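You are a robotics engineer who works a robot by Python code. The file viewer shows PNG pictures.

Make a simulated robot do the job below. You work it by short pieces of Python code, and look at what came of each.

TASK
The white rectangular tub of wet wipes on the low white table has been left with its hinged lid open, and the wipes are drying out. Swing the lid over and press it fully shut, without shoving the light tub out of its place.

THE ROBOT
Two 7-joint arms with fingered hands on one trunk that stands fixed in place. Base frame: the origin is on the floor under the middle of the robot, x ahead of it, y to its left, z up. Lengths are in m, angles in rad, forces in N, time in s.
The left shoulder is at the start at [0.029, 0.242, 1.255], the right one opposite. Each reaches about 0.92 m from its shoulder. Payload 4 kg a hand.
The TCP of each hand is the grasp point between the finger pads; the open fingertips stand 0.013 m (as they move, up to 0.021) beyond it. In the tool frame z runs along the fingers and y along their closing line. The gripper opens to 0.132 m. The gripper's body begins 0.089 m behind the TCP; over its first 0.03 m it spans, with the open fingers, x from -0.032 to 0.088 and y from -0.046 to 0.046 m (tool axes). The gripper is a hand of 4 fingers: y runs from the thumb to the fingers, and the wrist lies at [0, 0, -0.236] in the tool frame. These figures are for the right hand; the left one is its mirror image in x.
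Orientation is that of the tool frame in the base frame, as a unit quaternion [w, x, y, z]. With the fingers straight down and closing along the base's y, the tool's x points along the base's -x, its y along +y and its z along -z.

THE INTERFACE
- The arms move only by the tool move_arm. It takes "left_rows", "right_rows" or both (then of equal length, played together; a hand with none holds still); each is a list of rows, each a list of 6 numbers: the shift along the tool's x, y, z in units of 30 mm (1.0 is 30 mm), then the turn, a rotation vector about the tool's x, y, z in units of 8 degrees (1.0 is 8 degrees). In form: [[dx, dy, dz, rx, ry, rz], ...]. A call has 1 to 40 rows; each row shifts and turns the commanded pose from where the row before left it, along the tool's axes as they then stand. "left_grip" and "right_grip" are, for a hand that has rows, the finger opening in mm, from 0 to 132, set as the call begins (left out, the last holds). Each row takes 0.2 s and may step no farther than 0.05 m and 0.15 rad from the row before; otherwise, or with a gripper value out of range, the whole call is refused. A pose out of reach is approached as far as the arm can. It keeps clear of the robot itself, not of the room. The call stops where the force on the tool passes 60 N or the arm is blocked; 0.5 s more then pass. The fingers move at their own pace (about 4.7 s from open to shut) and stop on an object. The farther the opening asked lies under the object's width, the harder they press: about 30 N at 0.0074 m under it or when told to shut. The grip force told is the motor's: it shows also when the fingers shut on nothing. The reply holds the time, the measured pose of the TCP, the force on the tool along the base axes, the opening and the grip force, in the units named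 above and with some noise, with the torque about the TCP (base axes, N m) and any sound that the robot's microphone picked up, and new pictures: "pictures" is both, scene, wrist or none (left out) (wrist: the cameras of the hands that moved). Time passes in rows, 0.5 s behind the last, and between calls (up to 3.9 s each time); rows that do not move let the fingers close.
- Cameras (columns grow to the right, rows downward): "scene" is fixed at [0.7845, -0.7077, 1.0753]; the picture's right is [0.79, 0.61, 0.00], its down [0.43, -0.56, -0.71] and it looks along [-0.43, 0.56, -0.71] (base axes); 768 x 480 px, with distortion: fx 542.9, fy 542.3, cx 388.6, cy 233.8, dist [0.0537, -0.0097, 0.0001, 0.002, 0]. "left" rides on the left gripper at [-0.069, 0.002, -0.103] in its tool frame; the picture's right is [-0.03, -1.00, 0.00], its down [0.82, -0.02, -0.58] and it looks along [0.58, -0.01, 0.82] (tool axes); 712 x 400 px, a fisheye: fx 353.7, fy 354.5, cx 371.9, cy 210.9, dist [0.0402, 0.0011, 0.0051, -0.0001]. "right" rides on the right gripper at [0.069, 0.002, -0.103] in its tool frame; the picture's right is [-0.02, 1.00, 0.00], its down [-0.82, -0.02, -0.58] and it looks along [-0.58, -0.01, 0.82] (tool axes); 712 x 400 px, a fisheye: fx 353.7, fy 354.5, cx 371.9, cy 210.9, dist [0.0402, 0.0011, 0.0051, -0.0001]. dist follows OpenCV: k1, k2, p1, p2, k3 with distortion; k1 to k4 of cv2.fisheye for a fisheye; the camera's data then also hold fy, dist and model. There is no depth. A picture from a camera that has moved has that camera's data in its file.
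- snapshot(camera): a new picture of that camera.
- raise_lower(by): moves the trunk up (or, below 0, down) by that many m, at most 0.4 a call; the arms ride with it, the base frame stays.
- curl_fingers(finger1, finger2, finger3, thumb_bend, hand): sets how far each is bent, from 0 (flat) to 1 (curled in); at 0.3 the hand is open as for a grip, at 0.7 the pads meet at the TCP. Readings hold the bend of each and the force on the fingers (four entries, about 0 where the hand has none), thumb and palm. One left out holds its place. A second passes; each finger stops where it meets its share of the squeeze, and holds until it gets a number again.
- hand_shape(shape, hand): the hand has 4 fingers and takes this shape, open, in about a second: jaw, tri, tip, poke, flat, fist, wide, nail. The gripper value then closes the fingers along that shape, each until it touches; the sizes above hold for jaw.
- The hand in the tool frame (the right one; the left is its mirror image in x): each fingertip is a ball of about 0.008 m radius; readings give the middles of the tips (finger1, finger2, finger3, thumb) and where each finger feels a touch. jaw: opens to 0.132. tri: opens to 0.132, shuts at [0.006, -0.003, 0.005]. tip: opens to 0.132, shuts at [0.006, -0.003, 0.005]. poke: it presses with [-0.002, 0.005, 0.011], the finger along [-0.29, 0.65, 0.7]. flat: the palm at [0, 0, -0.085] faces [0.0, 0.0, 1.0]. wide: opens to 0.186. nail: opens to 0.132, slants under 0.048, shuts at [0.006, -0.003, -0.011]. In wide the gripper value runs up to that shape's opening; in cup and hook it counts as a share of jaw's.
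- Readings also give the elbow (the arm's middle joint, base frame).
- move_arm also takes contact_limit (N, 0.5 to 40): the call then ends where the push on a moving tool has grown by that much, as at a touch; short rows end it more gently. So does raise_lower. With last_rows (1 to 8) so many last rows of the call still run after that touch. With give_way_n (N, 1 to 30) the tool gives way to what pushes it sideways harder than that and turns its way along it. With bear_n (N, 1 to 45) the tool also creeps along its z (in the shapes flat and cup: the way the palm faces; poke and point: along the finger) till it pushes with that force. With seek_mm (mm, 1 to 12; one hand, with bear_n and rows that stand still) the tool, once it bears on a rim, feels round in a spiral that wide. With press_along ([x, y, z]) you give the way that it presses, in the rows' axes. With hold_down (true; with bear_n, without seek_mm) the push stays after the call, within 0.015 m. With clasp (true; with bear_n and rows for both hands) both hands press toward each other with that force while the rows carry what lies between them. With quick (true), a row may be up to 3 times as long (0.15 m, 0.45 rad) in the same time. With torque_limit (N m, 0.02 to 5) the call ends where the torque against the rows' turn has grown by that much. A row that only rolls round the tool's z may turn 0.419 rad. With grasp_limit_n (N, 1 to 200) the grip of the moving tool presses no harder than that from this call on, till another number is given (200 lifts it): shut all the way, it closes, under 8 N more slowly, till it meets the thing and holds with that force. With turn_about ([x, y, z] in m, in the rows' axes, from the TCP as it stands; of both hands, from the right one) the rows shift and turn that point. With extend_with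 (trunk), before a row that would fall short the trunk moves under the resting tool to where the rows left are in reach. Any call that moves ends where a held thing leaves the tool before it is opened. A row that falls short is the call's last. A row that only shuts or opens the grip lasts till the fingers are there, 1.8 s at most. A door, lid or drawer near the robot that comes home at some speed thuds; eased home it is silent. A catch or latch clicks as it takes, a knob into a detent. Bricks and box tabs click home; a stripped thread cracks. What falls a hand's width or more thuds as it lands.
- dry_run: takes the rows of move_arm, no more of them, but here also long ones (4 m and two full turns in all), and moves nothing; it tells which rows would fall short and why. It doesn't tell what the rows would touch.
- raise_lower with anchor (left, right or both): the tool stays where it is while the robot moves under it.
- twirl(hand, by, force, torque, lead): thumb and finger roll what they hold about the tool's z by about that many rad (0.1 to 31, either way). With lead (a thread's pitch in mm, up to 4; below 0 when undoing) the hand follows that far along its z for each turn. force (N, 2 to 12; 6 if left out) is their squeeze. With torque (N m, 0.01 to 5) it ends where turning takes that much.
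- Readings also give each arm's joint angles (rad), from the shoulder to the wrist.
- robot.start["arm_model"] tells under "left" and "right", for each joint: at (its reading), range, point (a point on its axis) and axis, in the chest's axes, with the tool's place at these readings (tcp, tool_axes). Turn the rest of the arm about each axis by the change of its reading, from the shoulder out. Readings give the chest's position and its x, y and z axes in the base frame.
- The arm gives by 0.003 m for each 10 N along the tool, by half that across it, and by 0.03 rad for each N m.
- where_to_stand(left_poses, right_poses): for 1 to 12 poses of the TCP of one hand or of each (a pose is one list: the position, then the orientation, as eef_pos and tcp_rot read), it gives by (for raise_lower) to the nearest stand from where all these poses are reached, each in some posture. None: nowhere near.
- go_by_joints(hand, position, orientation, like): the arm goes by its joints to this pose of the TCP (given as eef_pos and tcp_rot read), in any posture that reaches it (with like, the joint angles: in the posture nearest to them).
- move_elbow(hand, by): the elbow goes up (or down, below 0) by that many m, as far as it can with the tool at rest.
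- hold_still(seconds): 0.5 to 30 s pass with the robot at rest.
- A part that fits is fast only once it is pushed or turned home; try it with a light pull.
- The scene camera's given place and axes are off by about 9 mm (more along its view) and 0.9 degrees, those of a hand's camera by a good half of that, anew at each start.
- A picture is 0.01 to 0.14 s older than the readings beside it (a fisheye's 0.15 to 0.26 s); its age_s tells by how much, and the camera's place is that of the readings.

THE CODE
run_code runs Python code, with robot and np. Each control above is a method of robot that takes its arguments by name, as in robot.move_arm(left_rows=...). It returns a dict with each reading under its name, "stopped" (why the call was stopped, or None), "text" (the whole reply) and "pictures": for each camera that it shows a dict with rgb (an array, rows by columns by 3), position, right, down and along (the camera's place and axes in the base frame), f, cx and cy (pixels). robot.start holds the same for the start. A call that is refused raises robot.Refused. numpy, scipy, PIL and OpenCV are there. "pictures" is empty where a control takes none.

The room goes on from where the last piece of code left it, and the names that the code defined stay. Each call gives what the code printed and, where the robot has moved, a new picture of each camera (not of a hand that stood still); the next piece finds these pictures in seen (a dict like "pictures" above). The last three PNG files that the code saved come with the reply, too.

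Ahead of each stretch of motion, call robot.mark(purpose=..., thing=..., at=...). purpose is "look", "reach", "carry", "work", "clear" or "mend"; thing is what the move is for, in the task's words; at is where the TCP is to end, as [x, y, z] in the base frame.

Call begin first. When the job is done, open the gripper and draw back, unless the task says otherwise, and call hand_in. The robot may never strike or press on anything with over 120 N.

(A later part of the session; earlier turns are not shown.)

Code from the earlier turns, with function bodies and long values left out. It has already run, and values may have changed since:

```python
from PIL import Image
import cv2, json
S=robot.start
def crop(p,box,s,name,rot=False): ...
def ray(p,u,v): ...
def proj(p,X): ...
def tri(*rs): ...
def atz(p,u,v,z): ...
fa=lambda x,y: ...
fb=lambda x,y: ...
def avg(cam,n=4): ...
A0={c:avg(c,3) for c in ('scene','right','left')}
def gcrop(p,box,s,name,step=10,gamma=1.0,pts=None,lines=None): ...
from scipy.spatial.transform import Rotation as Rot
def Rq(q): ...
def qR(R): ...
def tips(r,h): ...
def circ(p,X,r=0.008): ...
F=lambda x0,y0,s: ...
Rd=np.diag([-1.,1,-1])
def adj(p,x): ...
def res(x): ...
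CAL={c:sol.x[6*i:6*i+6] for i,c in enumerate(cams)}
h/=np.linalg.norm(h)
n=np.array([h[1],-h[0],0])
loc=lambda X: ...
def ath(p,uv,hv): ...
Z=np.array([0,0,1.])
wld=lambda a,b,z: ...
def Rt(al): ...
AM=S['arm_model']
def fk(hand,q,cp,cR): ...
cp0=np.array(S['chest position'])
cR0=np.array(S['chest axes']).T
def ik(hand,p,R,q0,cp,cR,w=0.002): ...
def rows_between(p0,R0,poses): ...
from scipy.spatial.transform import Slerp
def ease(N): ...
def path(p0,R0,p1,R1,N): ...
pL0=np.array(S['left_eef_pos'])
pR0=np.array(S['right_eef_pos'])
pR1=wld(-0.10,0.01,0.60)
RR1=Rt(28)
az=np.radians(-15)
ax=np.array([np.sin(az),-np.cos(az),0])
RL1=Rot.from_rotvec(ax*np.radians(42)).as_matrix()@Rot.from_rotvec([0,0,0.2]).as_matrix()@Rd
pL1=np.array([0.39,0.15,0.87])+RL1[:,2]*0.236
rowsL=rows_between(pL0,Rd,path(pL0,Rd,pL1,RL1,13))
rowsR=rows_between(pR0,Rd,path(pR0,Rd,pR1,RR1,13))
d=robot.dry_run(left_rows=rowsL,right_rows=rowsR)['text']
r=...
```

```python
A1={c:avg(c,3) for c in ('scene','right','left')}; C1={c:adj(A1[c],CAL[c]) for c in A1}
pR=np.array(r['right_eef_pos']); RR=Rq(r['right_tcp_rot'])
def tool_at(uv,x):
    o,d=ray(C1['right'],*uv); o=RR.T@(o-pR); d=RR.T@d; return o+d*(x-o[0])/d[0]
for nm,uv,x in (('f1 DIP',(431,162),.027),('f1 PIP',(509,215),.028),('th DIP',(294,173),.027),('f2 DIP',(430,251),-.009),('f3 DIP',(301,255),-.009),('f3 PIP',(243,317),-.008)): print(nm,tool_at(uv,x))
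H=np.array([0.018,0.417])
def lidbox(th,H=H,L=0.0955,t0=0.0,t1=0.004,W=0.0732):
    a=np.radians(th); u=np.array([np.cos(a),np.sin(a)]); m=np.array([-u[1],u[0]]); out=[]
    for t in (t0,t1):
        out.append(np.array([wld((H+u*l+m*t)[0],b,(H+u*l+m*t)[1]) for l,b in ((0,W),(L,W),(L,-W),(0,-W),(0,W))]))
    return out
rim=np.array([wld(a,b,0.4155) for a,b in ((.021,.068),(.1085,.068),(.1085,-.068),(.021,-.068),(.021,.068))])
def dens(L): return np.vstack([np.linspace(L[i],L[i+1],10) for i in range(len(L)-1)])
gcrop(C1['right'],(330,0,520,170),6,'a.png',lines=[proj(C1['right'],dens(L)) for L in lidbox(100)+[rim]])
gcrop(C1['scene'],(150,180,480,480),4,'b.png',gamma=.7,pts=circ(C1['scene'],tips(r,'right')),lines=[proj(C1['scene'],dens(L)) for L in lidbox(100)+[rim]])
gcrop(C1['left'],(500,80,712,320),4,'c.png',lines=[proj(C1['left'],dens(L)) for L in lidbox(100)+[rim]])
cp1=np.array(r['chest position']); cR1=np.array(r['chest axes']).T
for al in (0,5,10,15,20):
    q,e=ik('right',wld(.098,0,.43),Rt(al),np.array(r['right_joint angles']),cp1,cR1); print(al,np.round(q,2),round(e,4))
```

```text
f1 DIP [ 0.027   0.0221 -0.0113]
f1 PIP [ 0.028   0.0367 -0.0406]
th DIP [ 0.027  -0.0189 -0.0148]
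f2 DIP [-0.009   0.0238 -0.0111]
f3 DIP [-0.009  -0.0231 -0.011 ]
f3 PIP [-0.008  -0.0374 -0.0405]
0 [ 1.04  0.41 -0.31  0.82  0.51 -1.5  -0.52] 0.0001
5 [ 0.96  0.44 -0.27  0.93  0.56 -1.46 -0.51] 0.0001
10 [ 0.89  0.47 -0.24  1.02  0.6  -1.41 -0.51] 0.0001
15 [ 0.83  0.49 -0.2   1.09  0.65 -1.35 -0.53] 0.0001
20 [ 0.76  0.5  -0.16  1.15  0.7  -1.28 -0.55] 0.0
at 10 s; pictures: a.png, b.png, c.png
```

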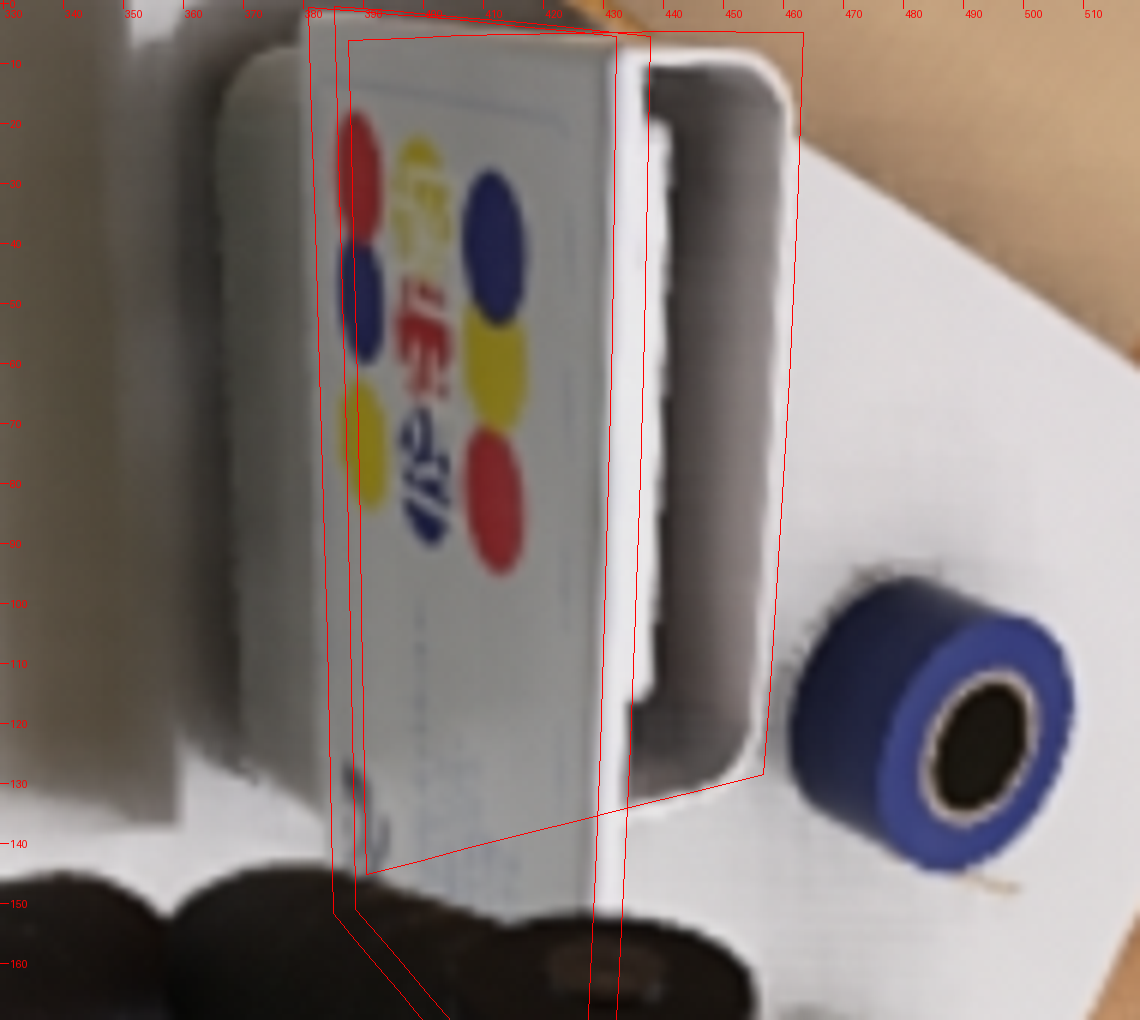

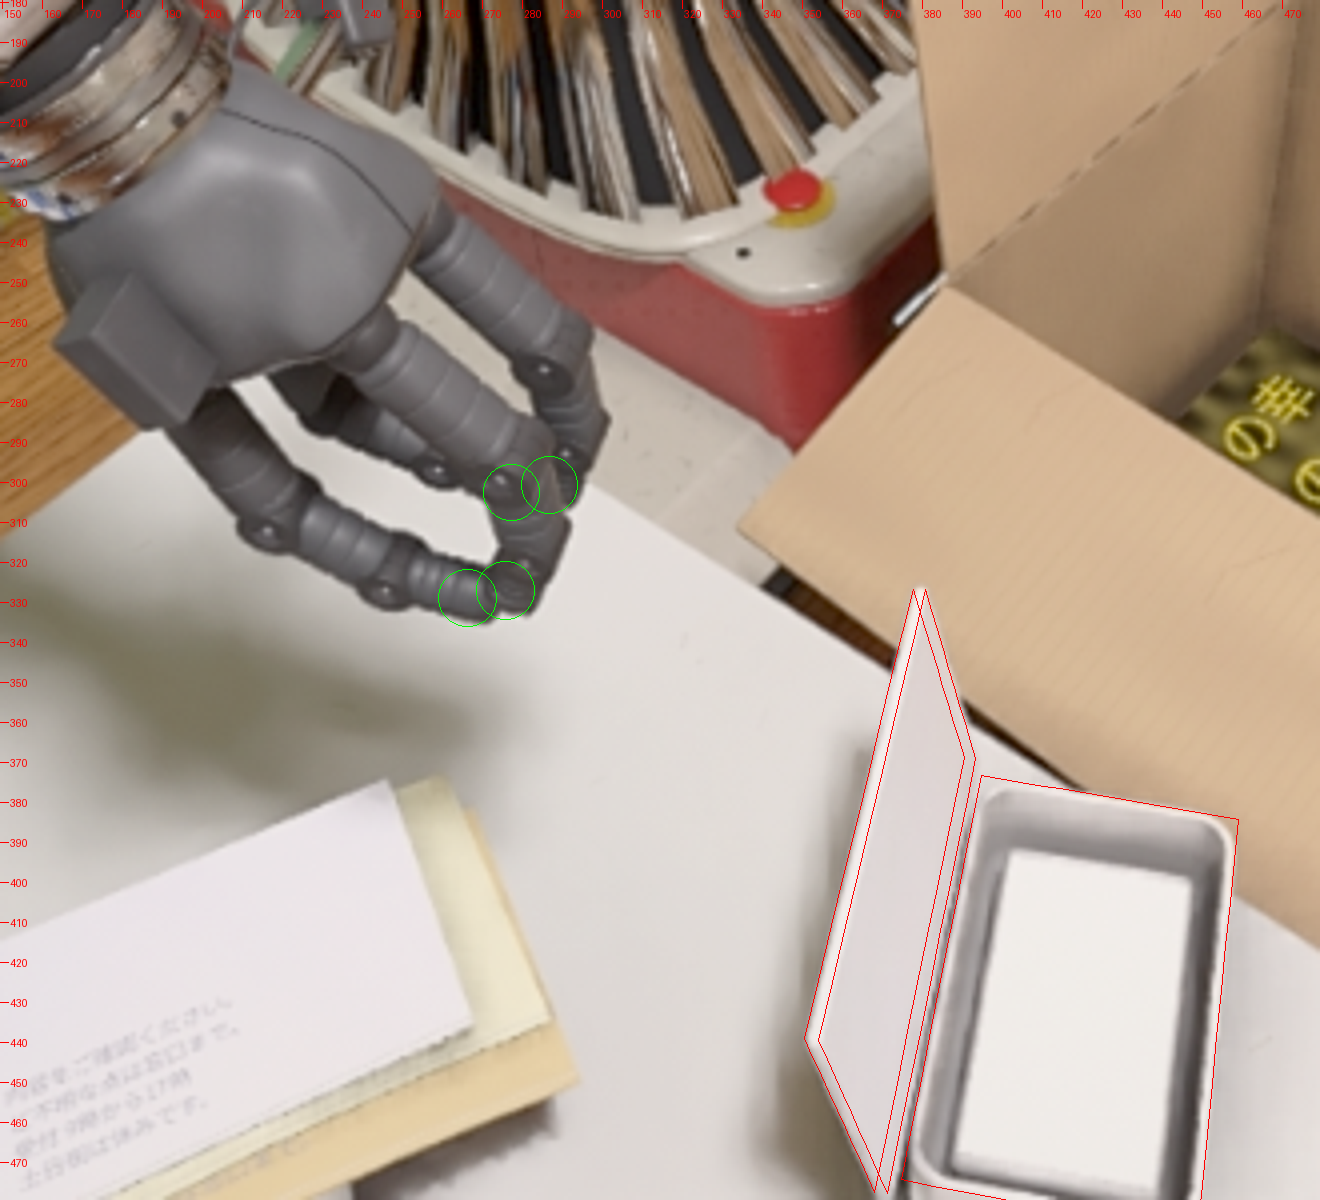

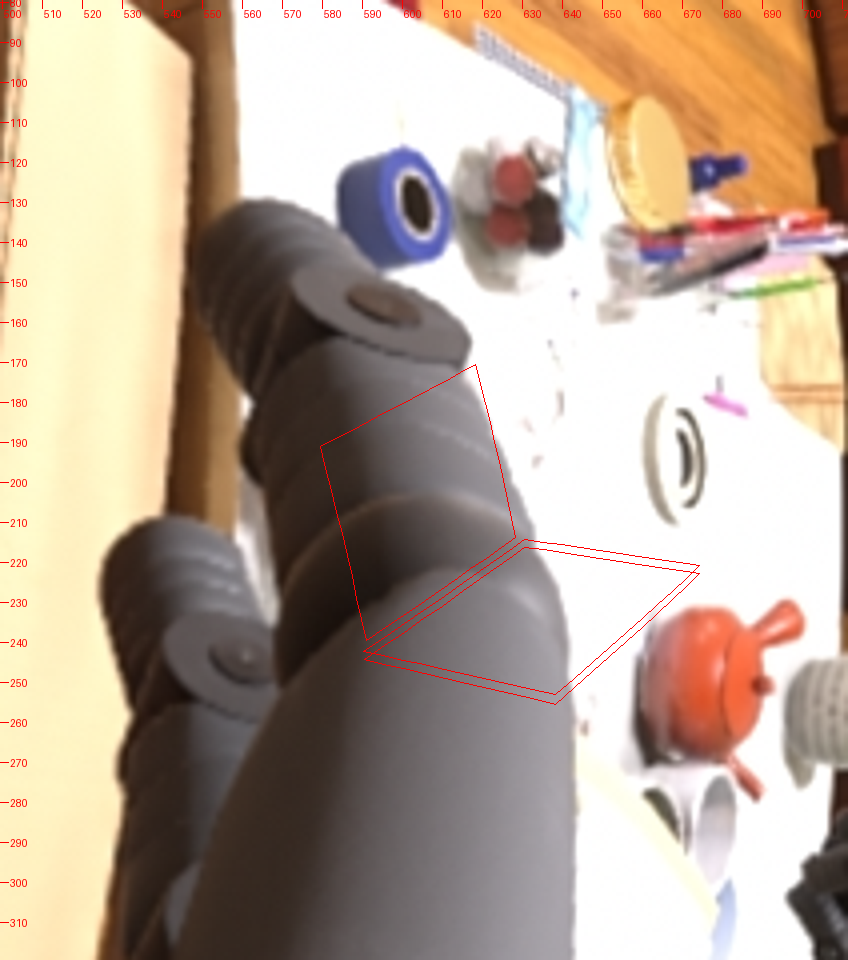

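```python
H=np.array([0.0175,0.417]); LL=0.0955
chain=[((0.0065,0.005),0.008),((0.024,-0.011),0.009),((0.038,-0.041),0.011)]
balls=[]
for sg in (1,-1):
    for (a,ra),(b,rb) in zip(chain[:-1],chain[1:]):
        for t in np.linspace(0,1,12): balls.append([sg*(a[0]+t*(b[0]-a[0])),a[1]+t*(b[1]-a[1]),ra+t*(rb-ra)])
balls=np.array(balls)
def alpha(th): return np.interp(th,[0,8,100],[2,2,32])
def touch_pose(th,gap=0.0):
    al=alpha(th); a=np.radians(al); y=np.array([np.cos(a),np.sin(a)]); z=np.array([np.sin(a),-np.cos(a)])
    t=np.radians(th); u=np.array([np.cos(t),np.sin(t)]); m=np.array([-u[1],u[0]])
    rf=np.interp(th,[0,70,100],[0.083,0.083,0.081])
    for off in np.arange(0.05,0,-0.0001):
        tcp=H+rf*u+off*m-0.0065*y-0.005*z
        c=tcp+np.outer(balls[:,0],y)+np.outer(balls[:,1],z)-H
        du=c@u-np.clip(c@u,0,LL); dm=c@m-np.clip(c@m,0,0.004)
        if np.min(np.hypot(du,dm)-balls[:,2])<=gap: break
    return wld(tcp[0],0,tcp[1]),Rt(al)
for th in (100,90,80,70,50,30,10,0): print(th,loc(touch_pose(th)[0]))
cmd=[pR1.copy(),RR1.copy()]
st=robot.snapshot(camera='scene'); print(st['text'])
cmd=[pR.copy(),RR.copy()]
def show(r):
    p=np.array(r['right_eef_pos']); R=Rq(r['right_tcp_rot'])
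    print('t',r['clock'],'stopped',r['stopped'],'loc',loc(p),'z axis',np.array([R[:,2]@n,R[:,2]@h,R[2,2]]),'F',r['right_contact_force'],'fing',r['right_finger forces'])
    for l in r['text'].split('\n'):
        if not l.startswith(('left','right_','right j','chest','trunk','clock')) or 'touch' in l: print('   ',l)
def go(poses,**k):
    global cmd
    r=robot.move_arm(right_rows=rows_between(cmd[0],cmd[1],poses),**k); cmd=list(poses[-1]); show(r); return r
pre=touch_pose(100,0.008); print('pre',loc(pre[0]))
ctrl=wld(-0.07,0,pre[0][2]+0.003)
sl=Slerp([0,1],Rot.from_matrix([cmd[1],pre[1]]))
app=[((1-s)**2*cmd[0]+2*s*(1-s)*ctrl+s*s*pre[0],sl(min(s,1)).as_matrix()) for s in ease(8)]
sw=[touch_pose(t) for t in np.arange(102,-1,-4)]
print(robot.dry_run(right_rows=rows_between(cmd[0],cmd[1],app+sw))['text'])
robot.mark(purpose='reach',thing='hinged lid of the wet wipes tub',at=[float(v) for v in pre[0]])
r=go(app)
if not r['stopped'] and np.linalg.norm(np.array(r['right_eef_pos'])-pre[0])<0.005:
    sw1=[touch_pose(t) for t in (102,99,96,92,88,84,80,76)]
    robot.mark(purpose='work',thing='hinged lid of the wet wipes tub',at=[float(v) for v in sw1[-1][0]])
    r=go(sw1); print(loc(cmd[0]))
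```

```text
100 [-0.0251  0.      0.494 ]
90 [-0.0085  0.      0.4999]
80 [ 0.0084 -0.      0.5025]
70 [ 0.0251 -0.      0.5019]
50 [ 0.054  -0.      0.4914]
30 [ 0.0762 -0.      0.4728]
10 [0.0904 0.     0.4479]
0 [0.0938 0.     0.4342]
taken
pre [-0.034   0.      0.4924]
every row is in reach
right fingertips at the last pose, as now bent (base frame): [[0.653, -0.393, 0.431], [0.671, -0.425, 0.432], [0.658, -0.431, 0.432], [0.642, -0.399, 0.431]]
t 11.8 stopped None loc [-0.0321  0.0009  0.4917] z axis [ 0.5286  0.0018 -0.8489] F [0.0, -0.9, 0.4] fing [0.0, 0.0, 0.0, 0.0, 0.0, 0.0]
t 13.9 stopped None loc [0.0159 0.0006 0.5028] z axis [ 0.4093  0.0036 -0.9124] F [-0.4, 0.0, -0.2] fing [0.0, 0.0, 0.1, 0.0, 0.0, 0.0]
[0.0151 0.     0.5026]
at 14 s; pictures: scene, right
```

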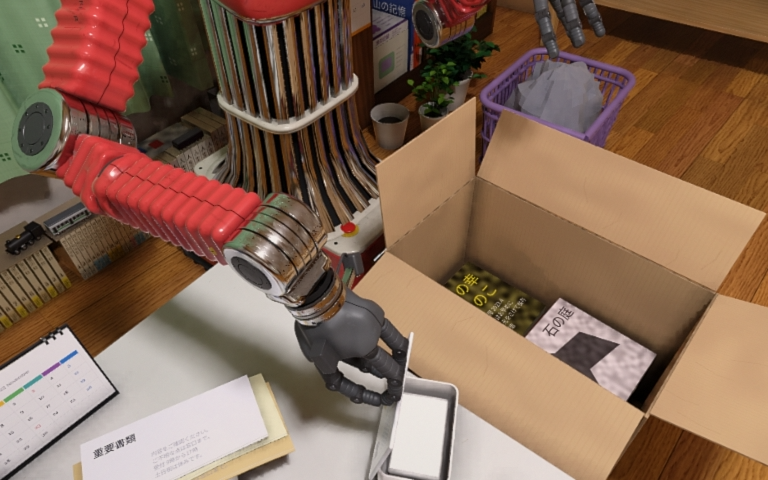

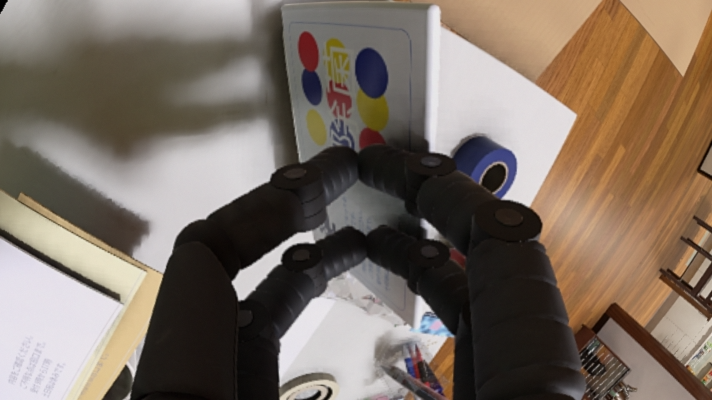

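```python
def look(th,n_=2):
    A={c:avg(c,n_) for c in ('scene','right')}; C={c:adj(A[c],CAL[c]) for c in A}
    gcrop(C['scene'],(330,300,510,480),6,'a.png',lines=[proj(C['scene'],dens(L)) for L in lidbox(th,H)+[rim]])
    gcrop(C['right'],(0,0,712,400),2,'b.png',step=50,gamma=.8,lines=[proj(C['right'],dens(L)) for L in lidbox(th,H)])
    return C
C2=look(76)
```

```text
at 14 s; pictures: a.png, b.png
```

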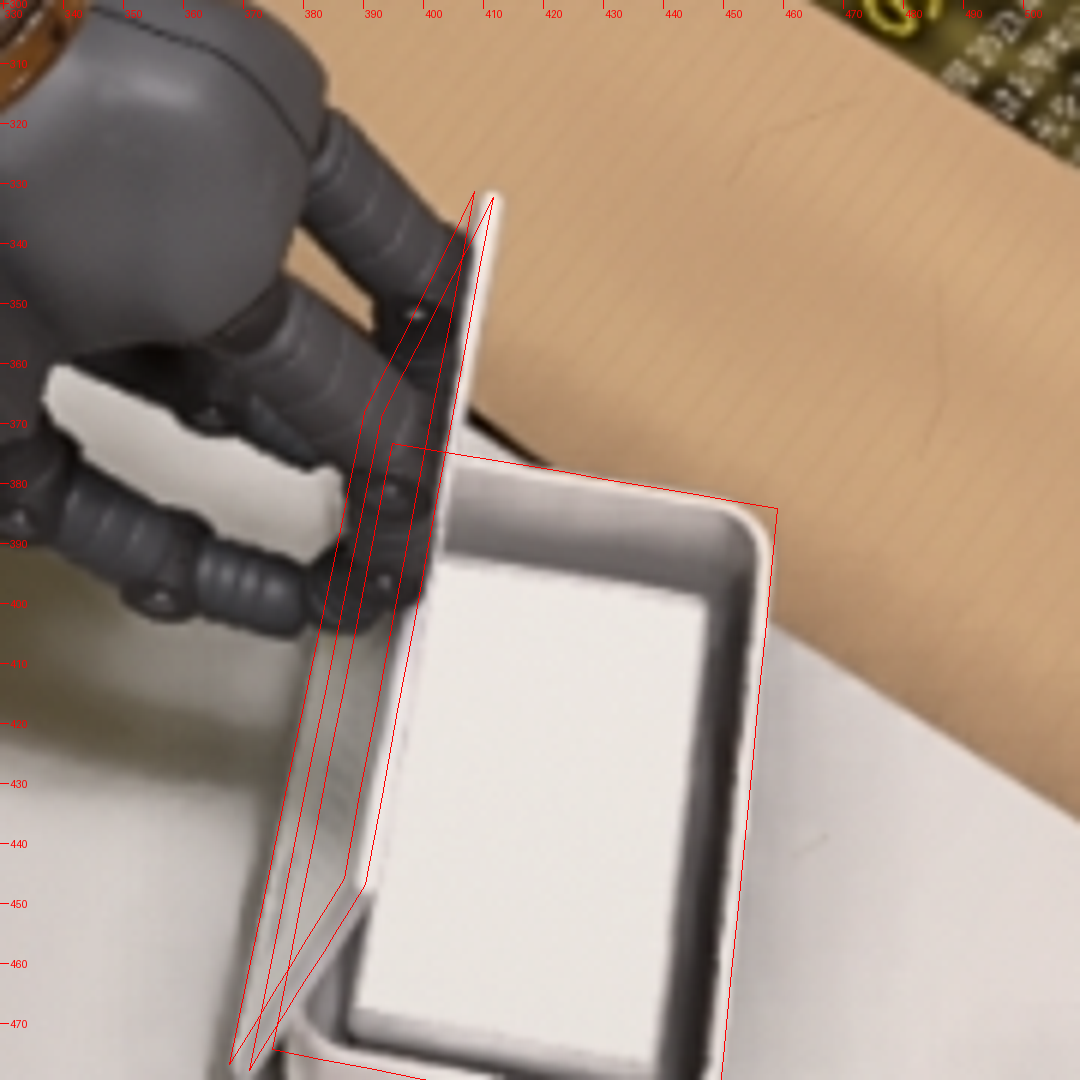

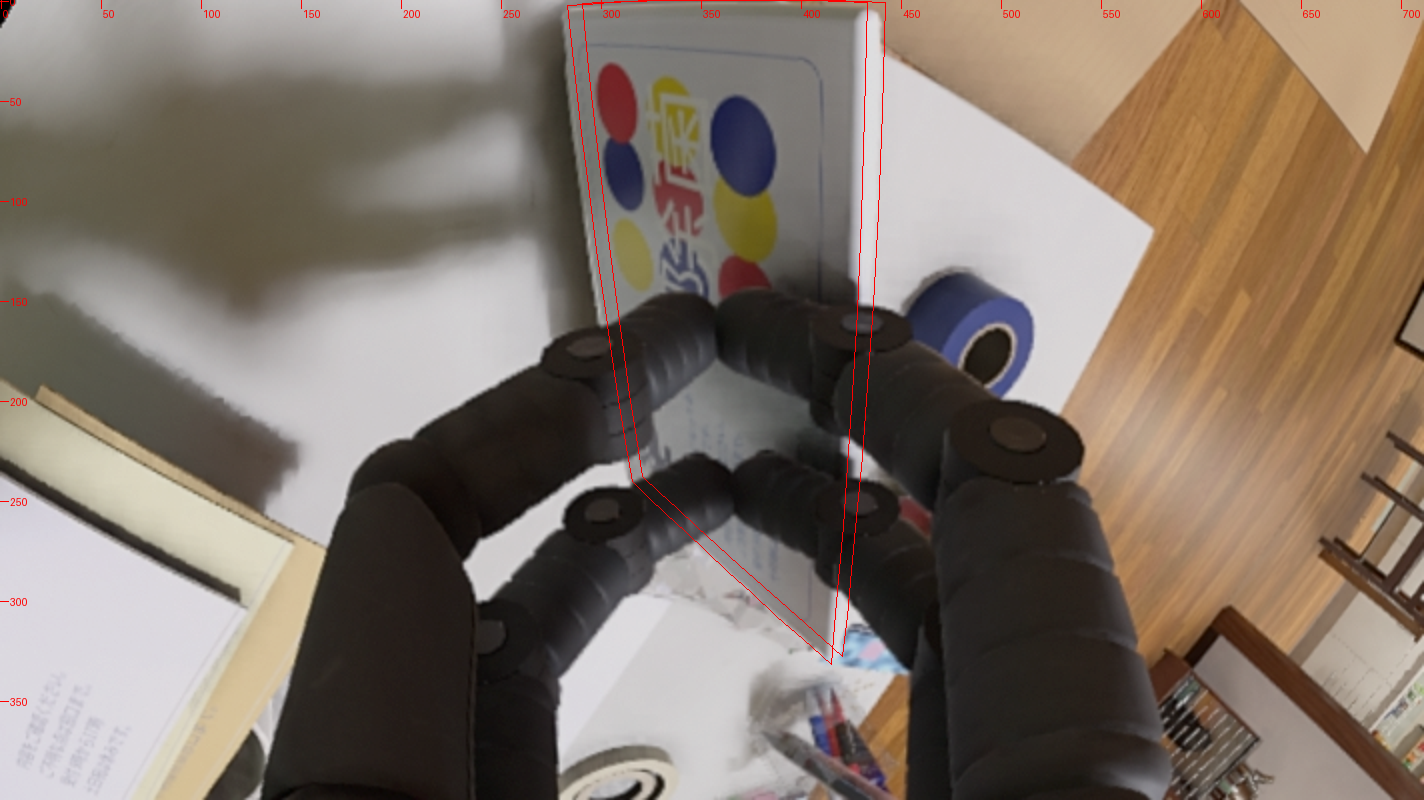

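```python
sw2=[touch_pose(t) for t in (73,68,62,56,50,44,38,32,26,21,16,12,9,7)]
robot.mark(purpose='work',thing='hinged lid of the wet wipes tub',at=[float(v) for v in sw2[-1][0]])
r=go(sw2); print(loc(cmd[0]))
C3=look(7)
```

```text
t 16.9 stopped None loc [0.0944 0.     0.443 ] z axis [ 0.0405 -0.0004 -0.9992] F [-0.1, 0.2, 0.0] fing [0.0, 0.0, 0.0, 0.0, 0.1, 0.0]
[ 0.0917 -0.      0.4438]
at 17 s; pictures: scene, right, a.png, b.png
```

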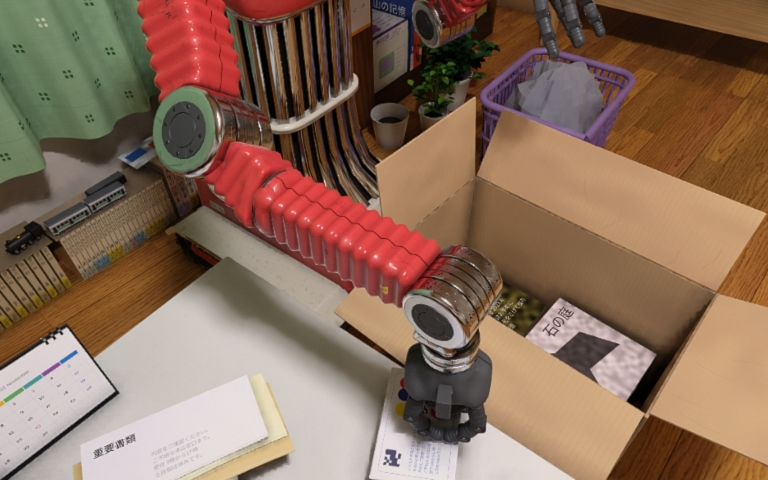

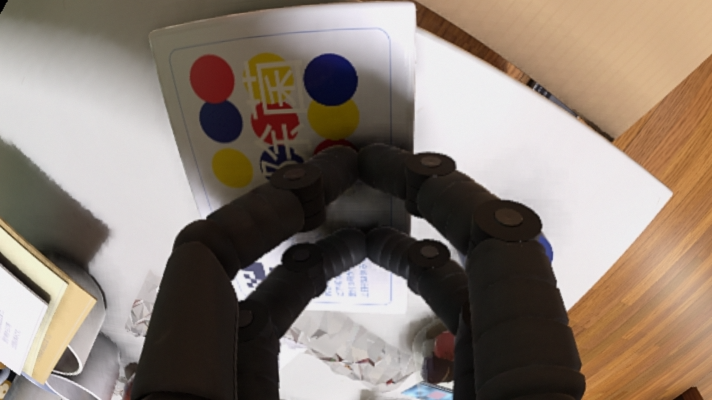

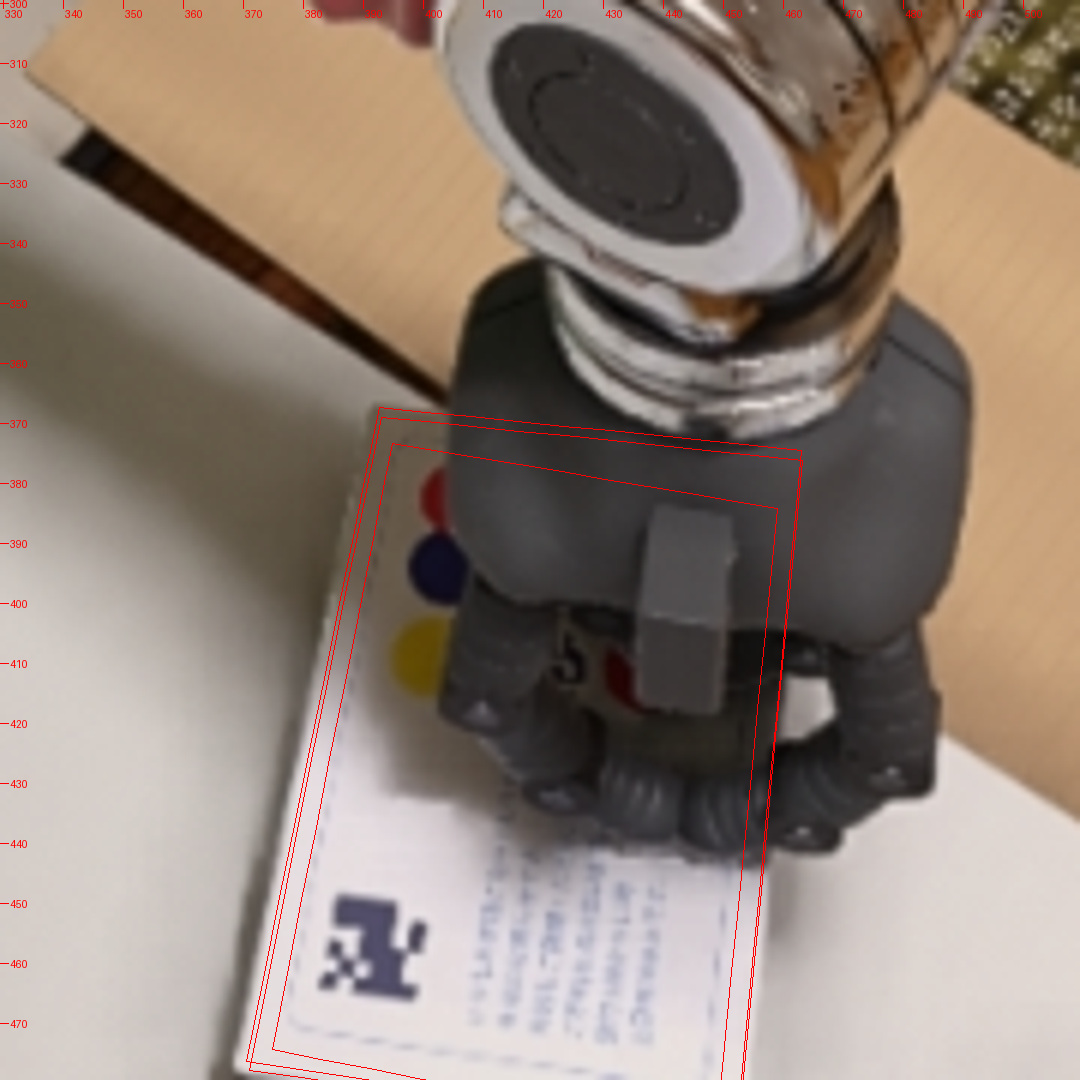

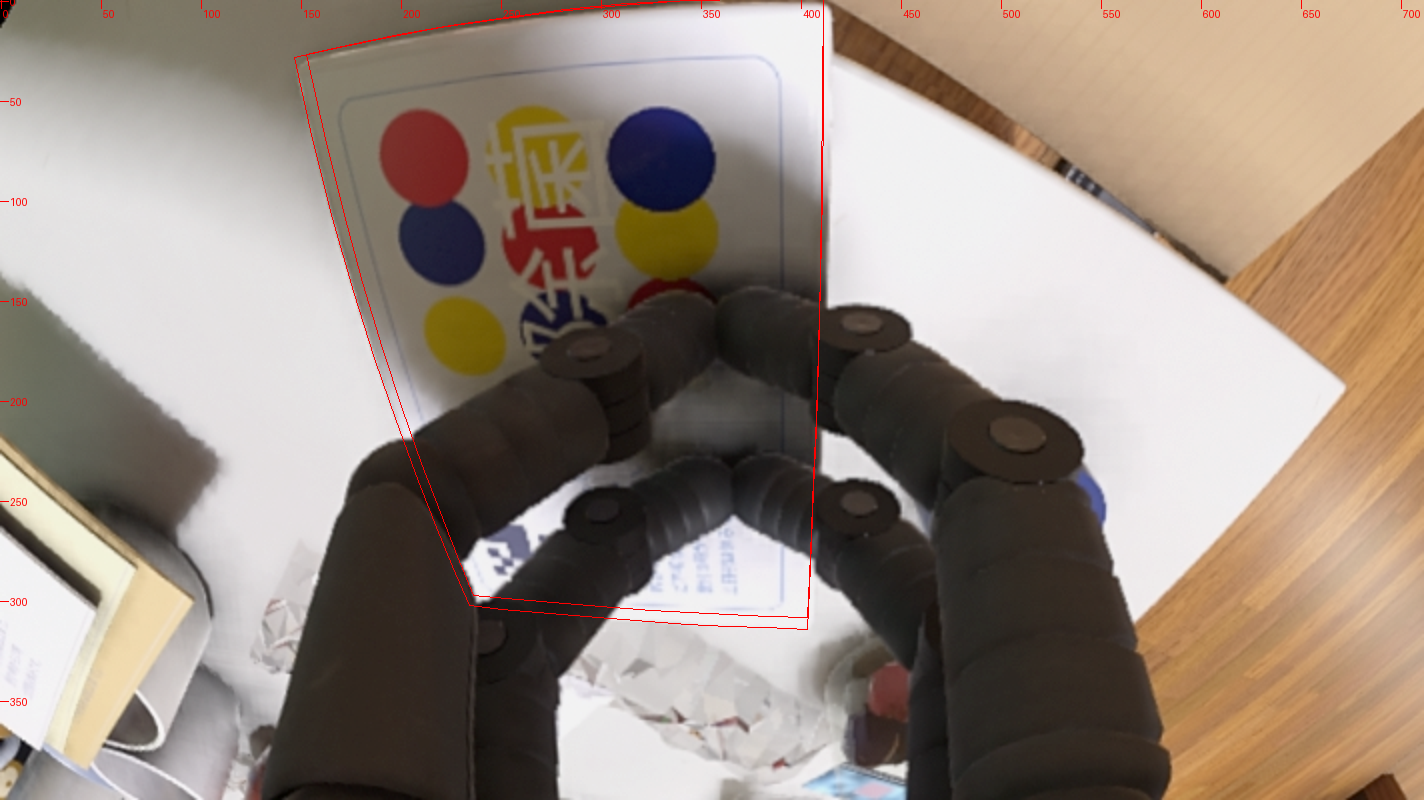

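```python
dn=[(cmd[0]-Z*d,cmd[1]) for d in np.cumsum([0.002]*4+[0.0015]*6)]
robot.mark(purpose='work',thing='hinged lid of the wet wipes tub',at=[float(v) for v in wld(0.092,0,0.432)])
r=go(dn,contact_limit=15); print(r['text'])
C4=look(0)
```

```text
t 19.7 stopped stopped in row 10 (right hand): the force on the tool changed by as much as was asked; the commanded pose now lies on the row's line, as far along as the tool got loc [ 0.0941 -0.0006  0.4354] z axis [ 0.0415 -0.0021 -0.9991] F [-0.3, 0.6, 3.8] fing [0.0, 0.1, 0.0, 0.0, 0.1, 0.0]
    heard: click
    stopped in row 10 (right hand): the force on the tool changed by as much as was asked; the commanded pose now lies on the row's line, as far along as the tool got
clock: 19.7
left_eef_pos: [0.5409, 0.1082, 0.6965]
left_tcp_rot: [0.334, -0.094, 0.929, -0.126]
left_contact_force: [-0.3, -0.4, 0.6]
left_wrist_torque: [0.03, -0.02, -0.01]
left_width: 0.1319
left_finger_force: 0.1
left_shape: jaw
left_bend: [0.3, 0.3, 0.3, 0.3]
left_finger forces: [0.1, 0.1, 0.0, 0.1, 0.0, 0.0]
left_fingertips: [[-0.018, 0.0742, 0.005], [0.0178, 0.0735, 0.0053], [0.018, -0.0735, 0.0047], [-0.0181, -0.0751, 0.0051]]
left_joint angles: [0.586, 0.031, -0.36, 2.374, 0.044, -1.897, 2.189]
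left_elbow: [0.2257, 0.2425, 0.6087]
right_eef_pos: [0.657, -0.413, 0.4354]
right_tcp_rot: [0.012, 0.529, 0.849, 0.017]
right_contact_force: [-0.3, 0.6, 3.8]
right_wrist_torque: [-0.05, 0.0, -0.01]
right_width: 0.0
right_finger_force: 14.7
right_shape: jaw
right_bend: [0.71, 0.71, 0.71, 0.7]
right_finger forces: [0.0, 0.1, 0.0, 0.0, 0.1, 0.0]
right_fingertips: [[0.0174, 0.004, 0.0041], [-0.0173, 0.0043, 0.0053], [-0.0171, -0.0051, 0.0053], [0.0188, -0.0056, 0.0051]]
right_joint angles: [1.014, 0.513, -0.464, 0.93, 0.693, -1.468, -0.436]
right_elbow: [0.3232, -0.4038, 0.7185]
right joints allow a turn about the tool's z of: [4.014, -2.618]
trunk travel left (down, up): [-0.172, 0.583]
chest position: [0.0793, -0.0003, 0.9453]
chest axes: [[0.9529, -0.0001, -0.3034], [0.0, 1.0, -0.0002], [0.3034, 0.0002, 0.9529]]
heard: click
stopped in row 10 (right hand): the force on the tool changed by as much as was asked; the commanded pose now lies on the row's line, as far along as the tool got
at 20 s; pictures: scene, right, a.png, b.png
```

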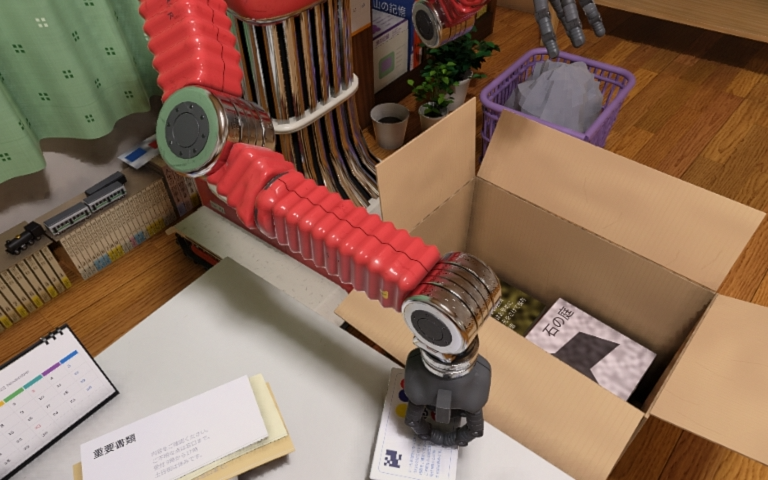

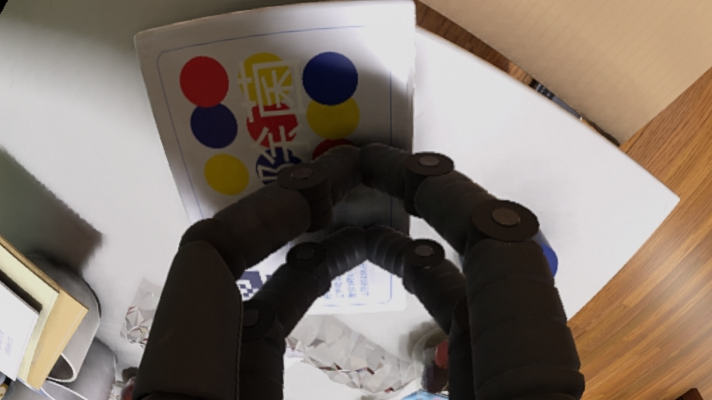

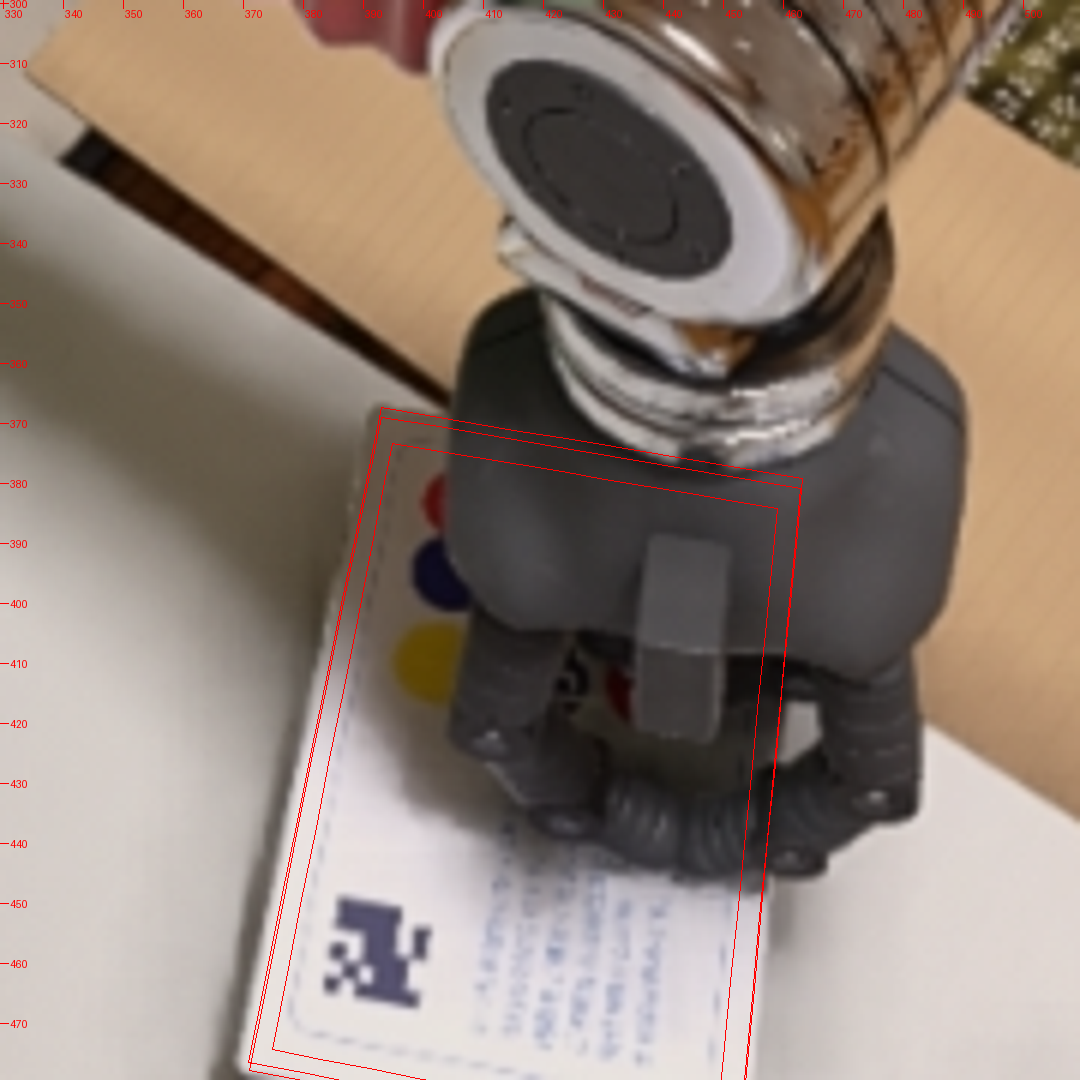

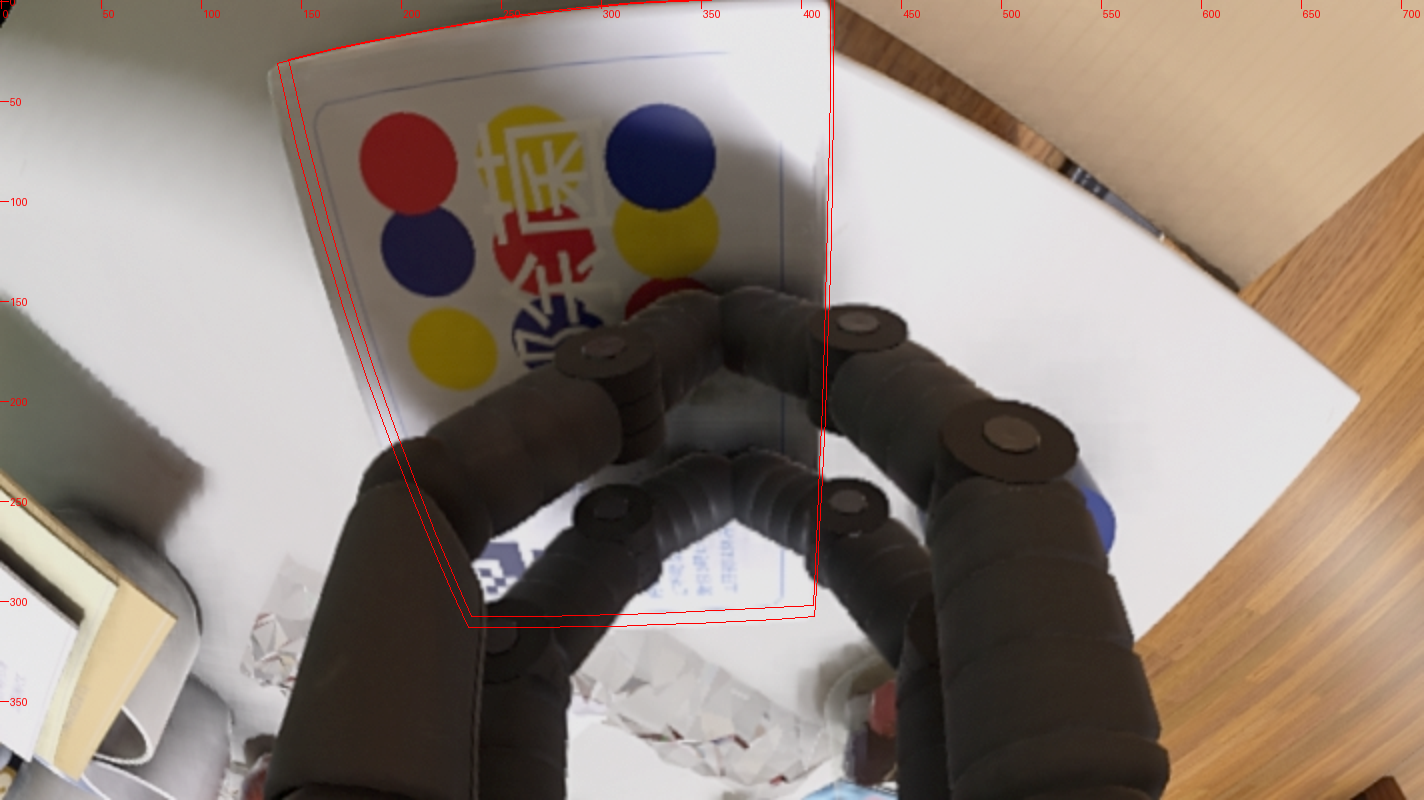

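```python
cmd=[np.array(r['right_eef_pos']),Rq(r['right_tcp_rot'])]
end=wld(0.0,0.075,0.575); ctrl=cmd[0]+Z*0.10
sl=Slerp([0,1],Rot.from_matrix([cmd[1],Rt(12)]))
up=[((1-s)**2*cmd[0]+2*s*(1-s)*ctrl+s*s*end,sl(min(s*s,1)).as_matrix()) for s in ease(14)]
d=robot.dry_run(right_rows=rows_between(cmd[0],cmd[1],up))['text']; print(d); assert d.startswith('every row')
robot.mark(purpose='clear',thing='hinged lid of the wet wipes tub',at=[float(v) for v in end])
r=go(up,right_grip=132); print(r['right_width'])
C5=look(0,3)
```

```text
every row is in reach
right fingertips at the last pose, as now bent (base frame): [[0.535, -0.366, 0.57], [0.552, -0.399, 0.57], [0.543, -0.403, 0.568], [0.526, -0.37, 0.568]]
t 22.8 stopped None loc [-0.0003  0.0764  0.5729] z axis [ 0.2027  0.0021 -0.9792] F [-0.1, 0.2, -0.3] fing [0.0, 0.1, 0.0, 0.0, 0.0, 0.0]
0.1321
at 23 s; pictures: scene, right, a.png, b.png
```

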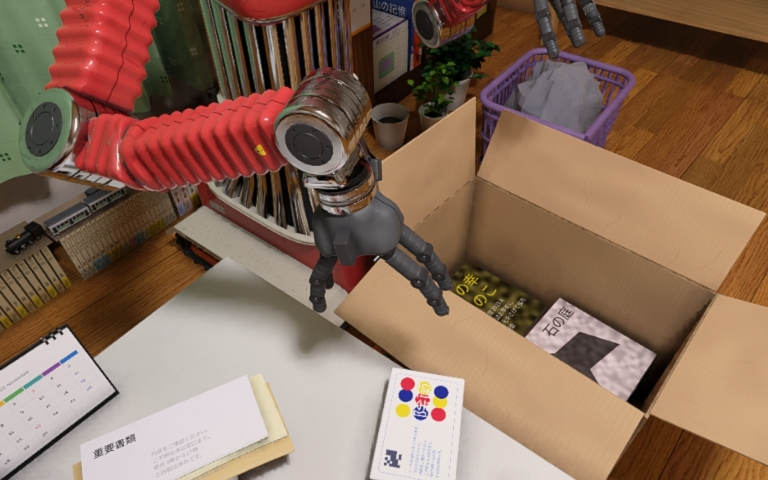

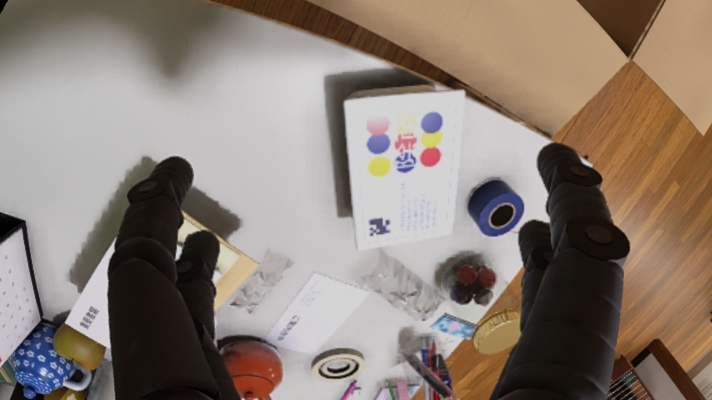

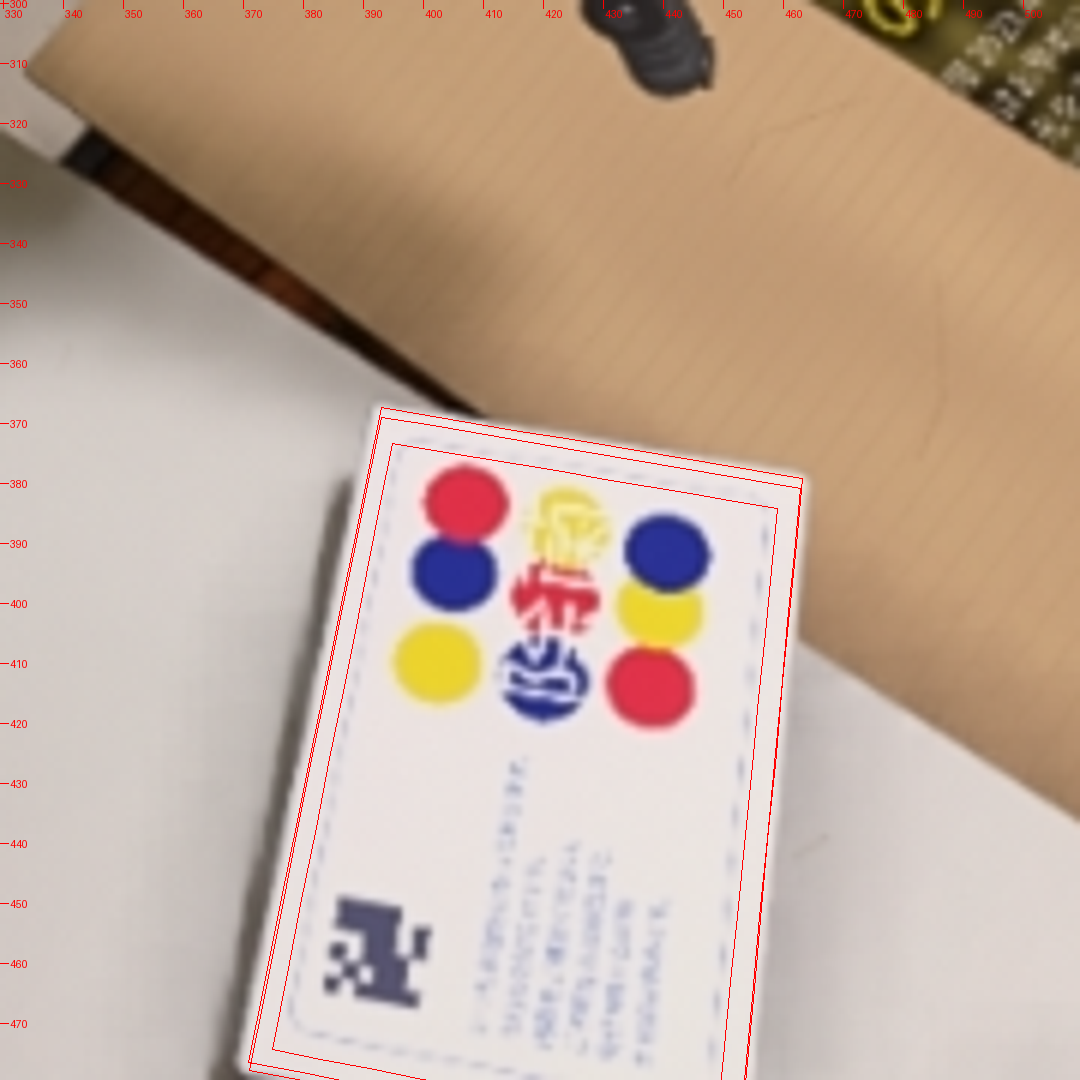

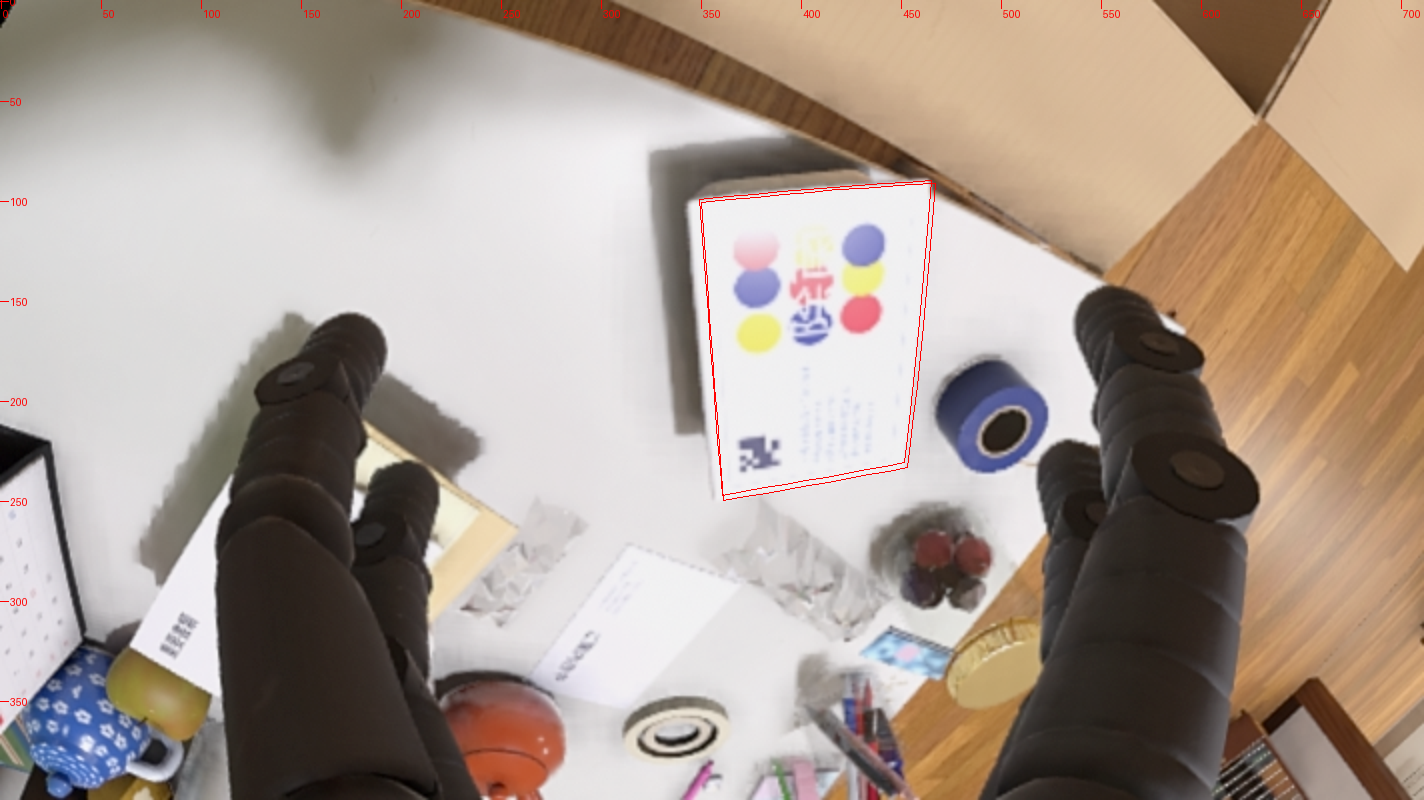

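```python
sa=F(330,300,6); rb=F(0,0,2)
for nm,a,b in (('yellow back',(437,663),(759,333)),('blue back',(454,572),(757,287)),('blue front',(668,553),(863,244)),('red front',(650,687),(861,314)),('corner back',(376,405),(689,203)),('corner front',(809,475),(931,181))):
    X,e=tri(ray(C5['scene'],*sa(*a)),ray(C5['right'],*rb(*b))); print(nm,loc(X),np.round(e,4))
def shift(P,Q,box=(380,446,446,477)):
    g=lambda p:cv2.cvtColor(p['rgb'],cv2.COLOR_RGB2GRAY).astype(np.float32)
    hp=lambda a:(a-cv2.GaussianBlur(a,(0,0),3))[box[1]:box[3],box[0]:box[2]]
    return cv2.findTransformECC(hp(g(P)),hp(g(Q)),np.eye(2,3,dtype=np.float32),cv2.MOTION_TRANSLATION)[1][:,2]
print('before press -> pressed',shift(C3['scene'],C4['scene']),'pressed -> released',shift(C4['scene'],C5['scene']))
df=np.abs(C5['scene']['rgb'].astype(int)-A0['scene']['rgb'].astype(int)).max(2)
Image.fromarray(np.clip(df*3,0,255).astype(np.uint8)).save('c.png')
```

```text
yellow back [0.0389 0.0147 0.4206] [0.0012 0.0012]
blue back [0.0389 0.0359 0.4209] [0.0014 0.0014]
blue front [0.0842 0.0494 0.4199] [0.0016 0.0016]
red front [0.0841 0.0176 0.4206] [0.0014 0.0014]
corner back [0.0145 0.0738 0.4202] [0.0016 0.0016]
corner front [0.1132 0.0744 0.4195] [0.0015 0.0015]
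before press -> pressed [0.58   0.8706] pressed -> released [-0.0097 -0.0237]
at 23 s; pictures: c.png
```

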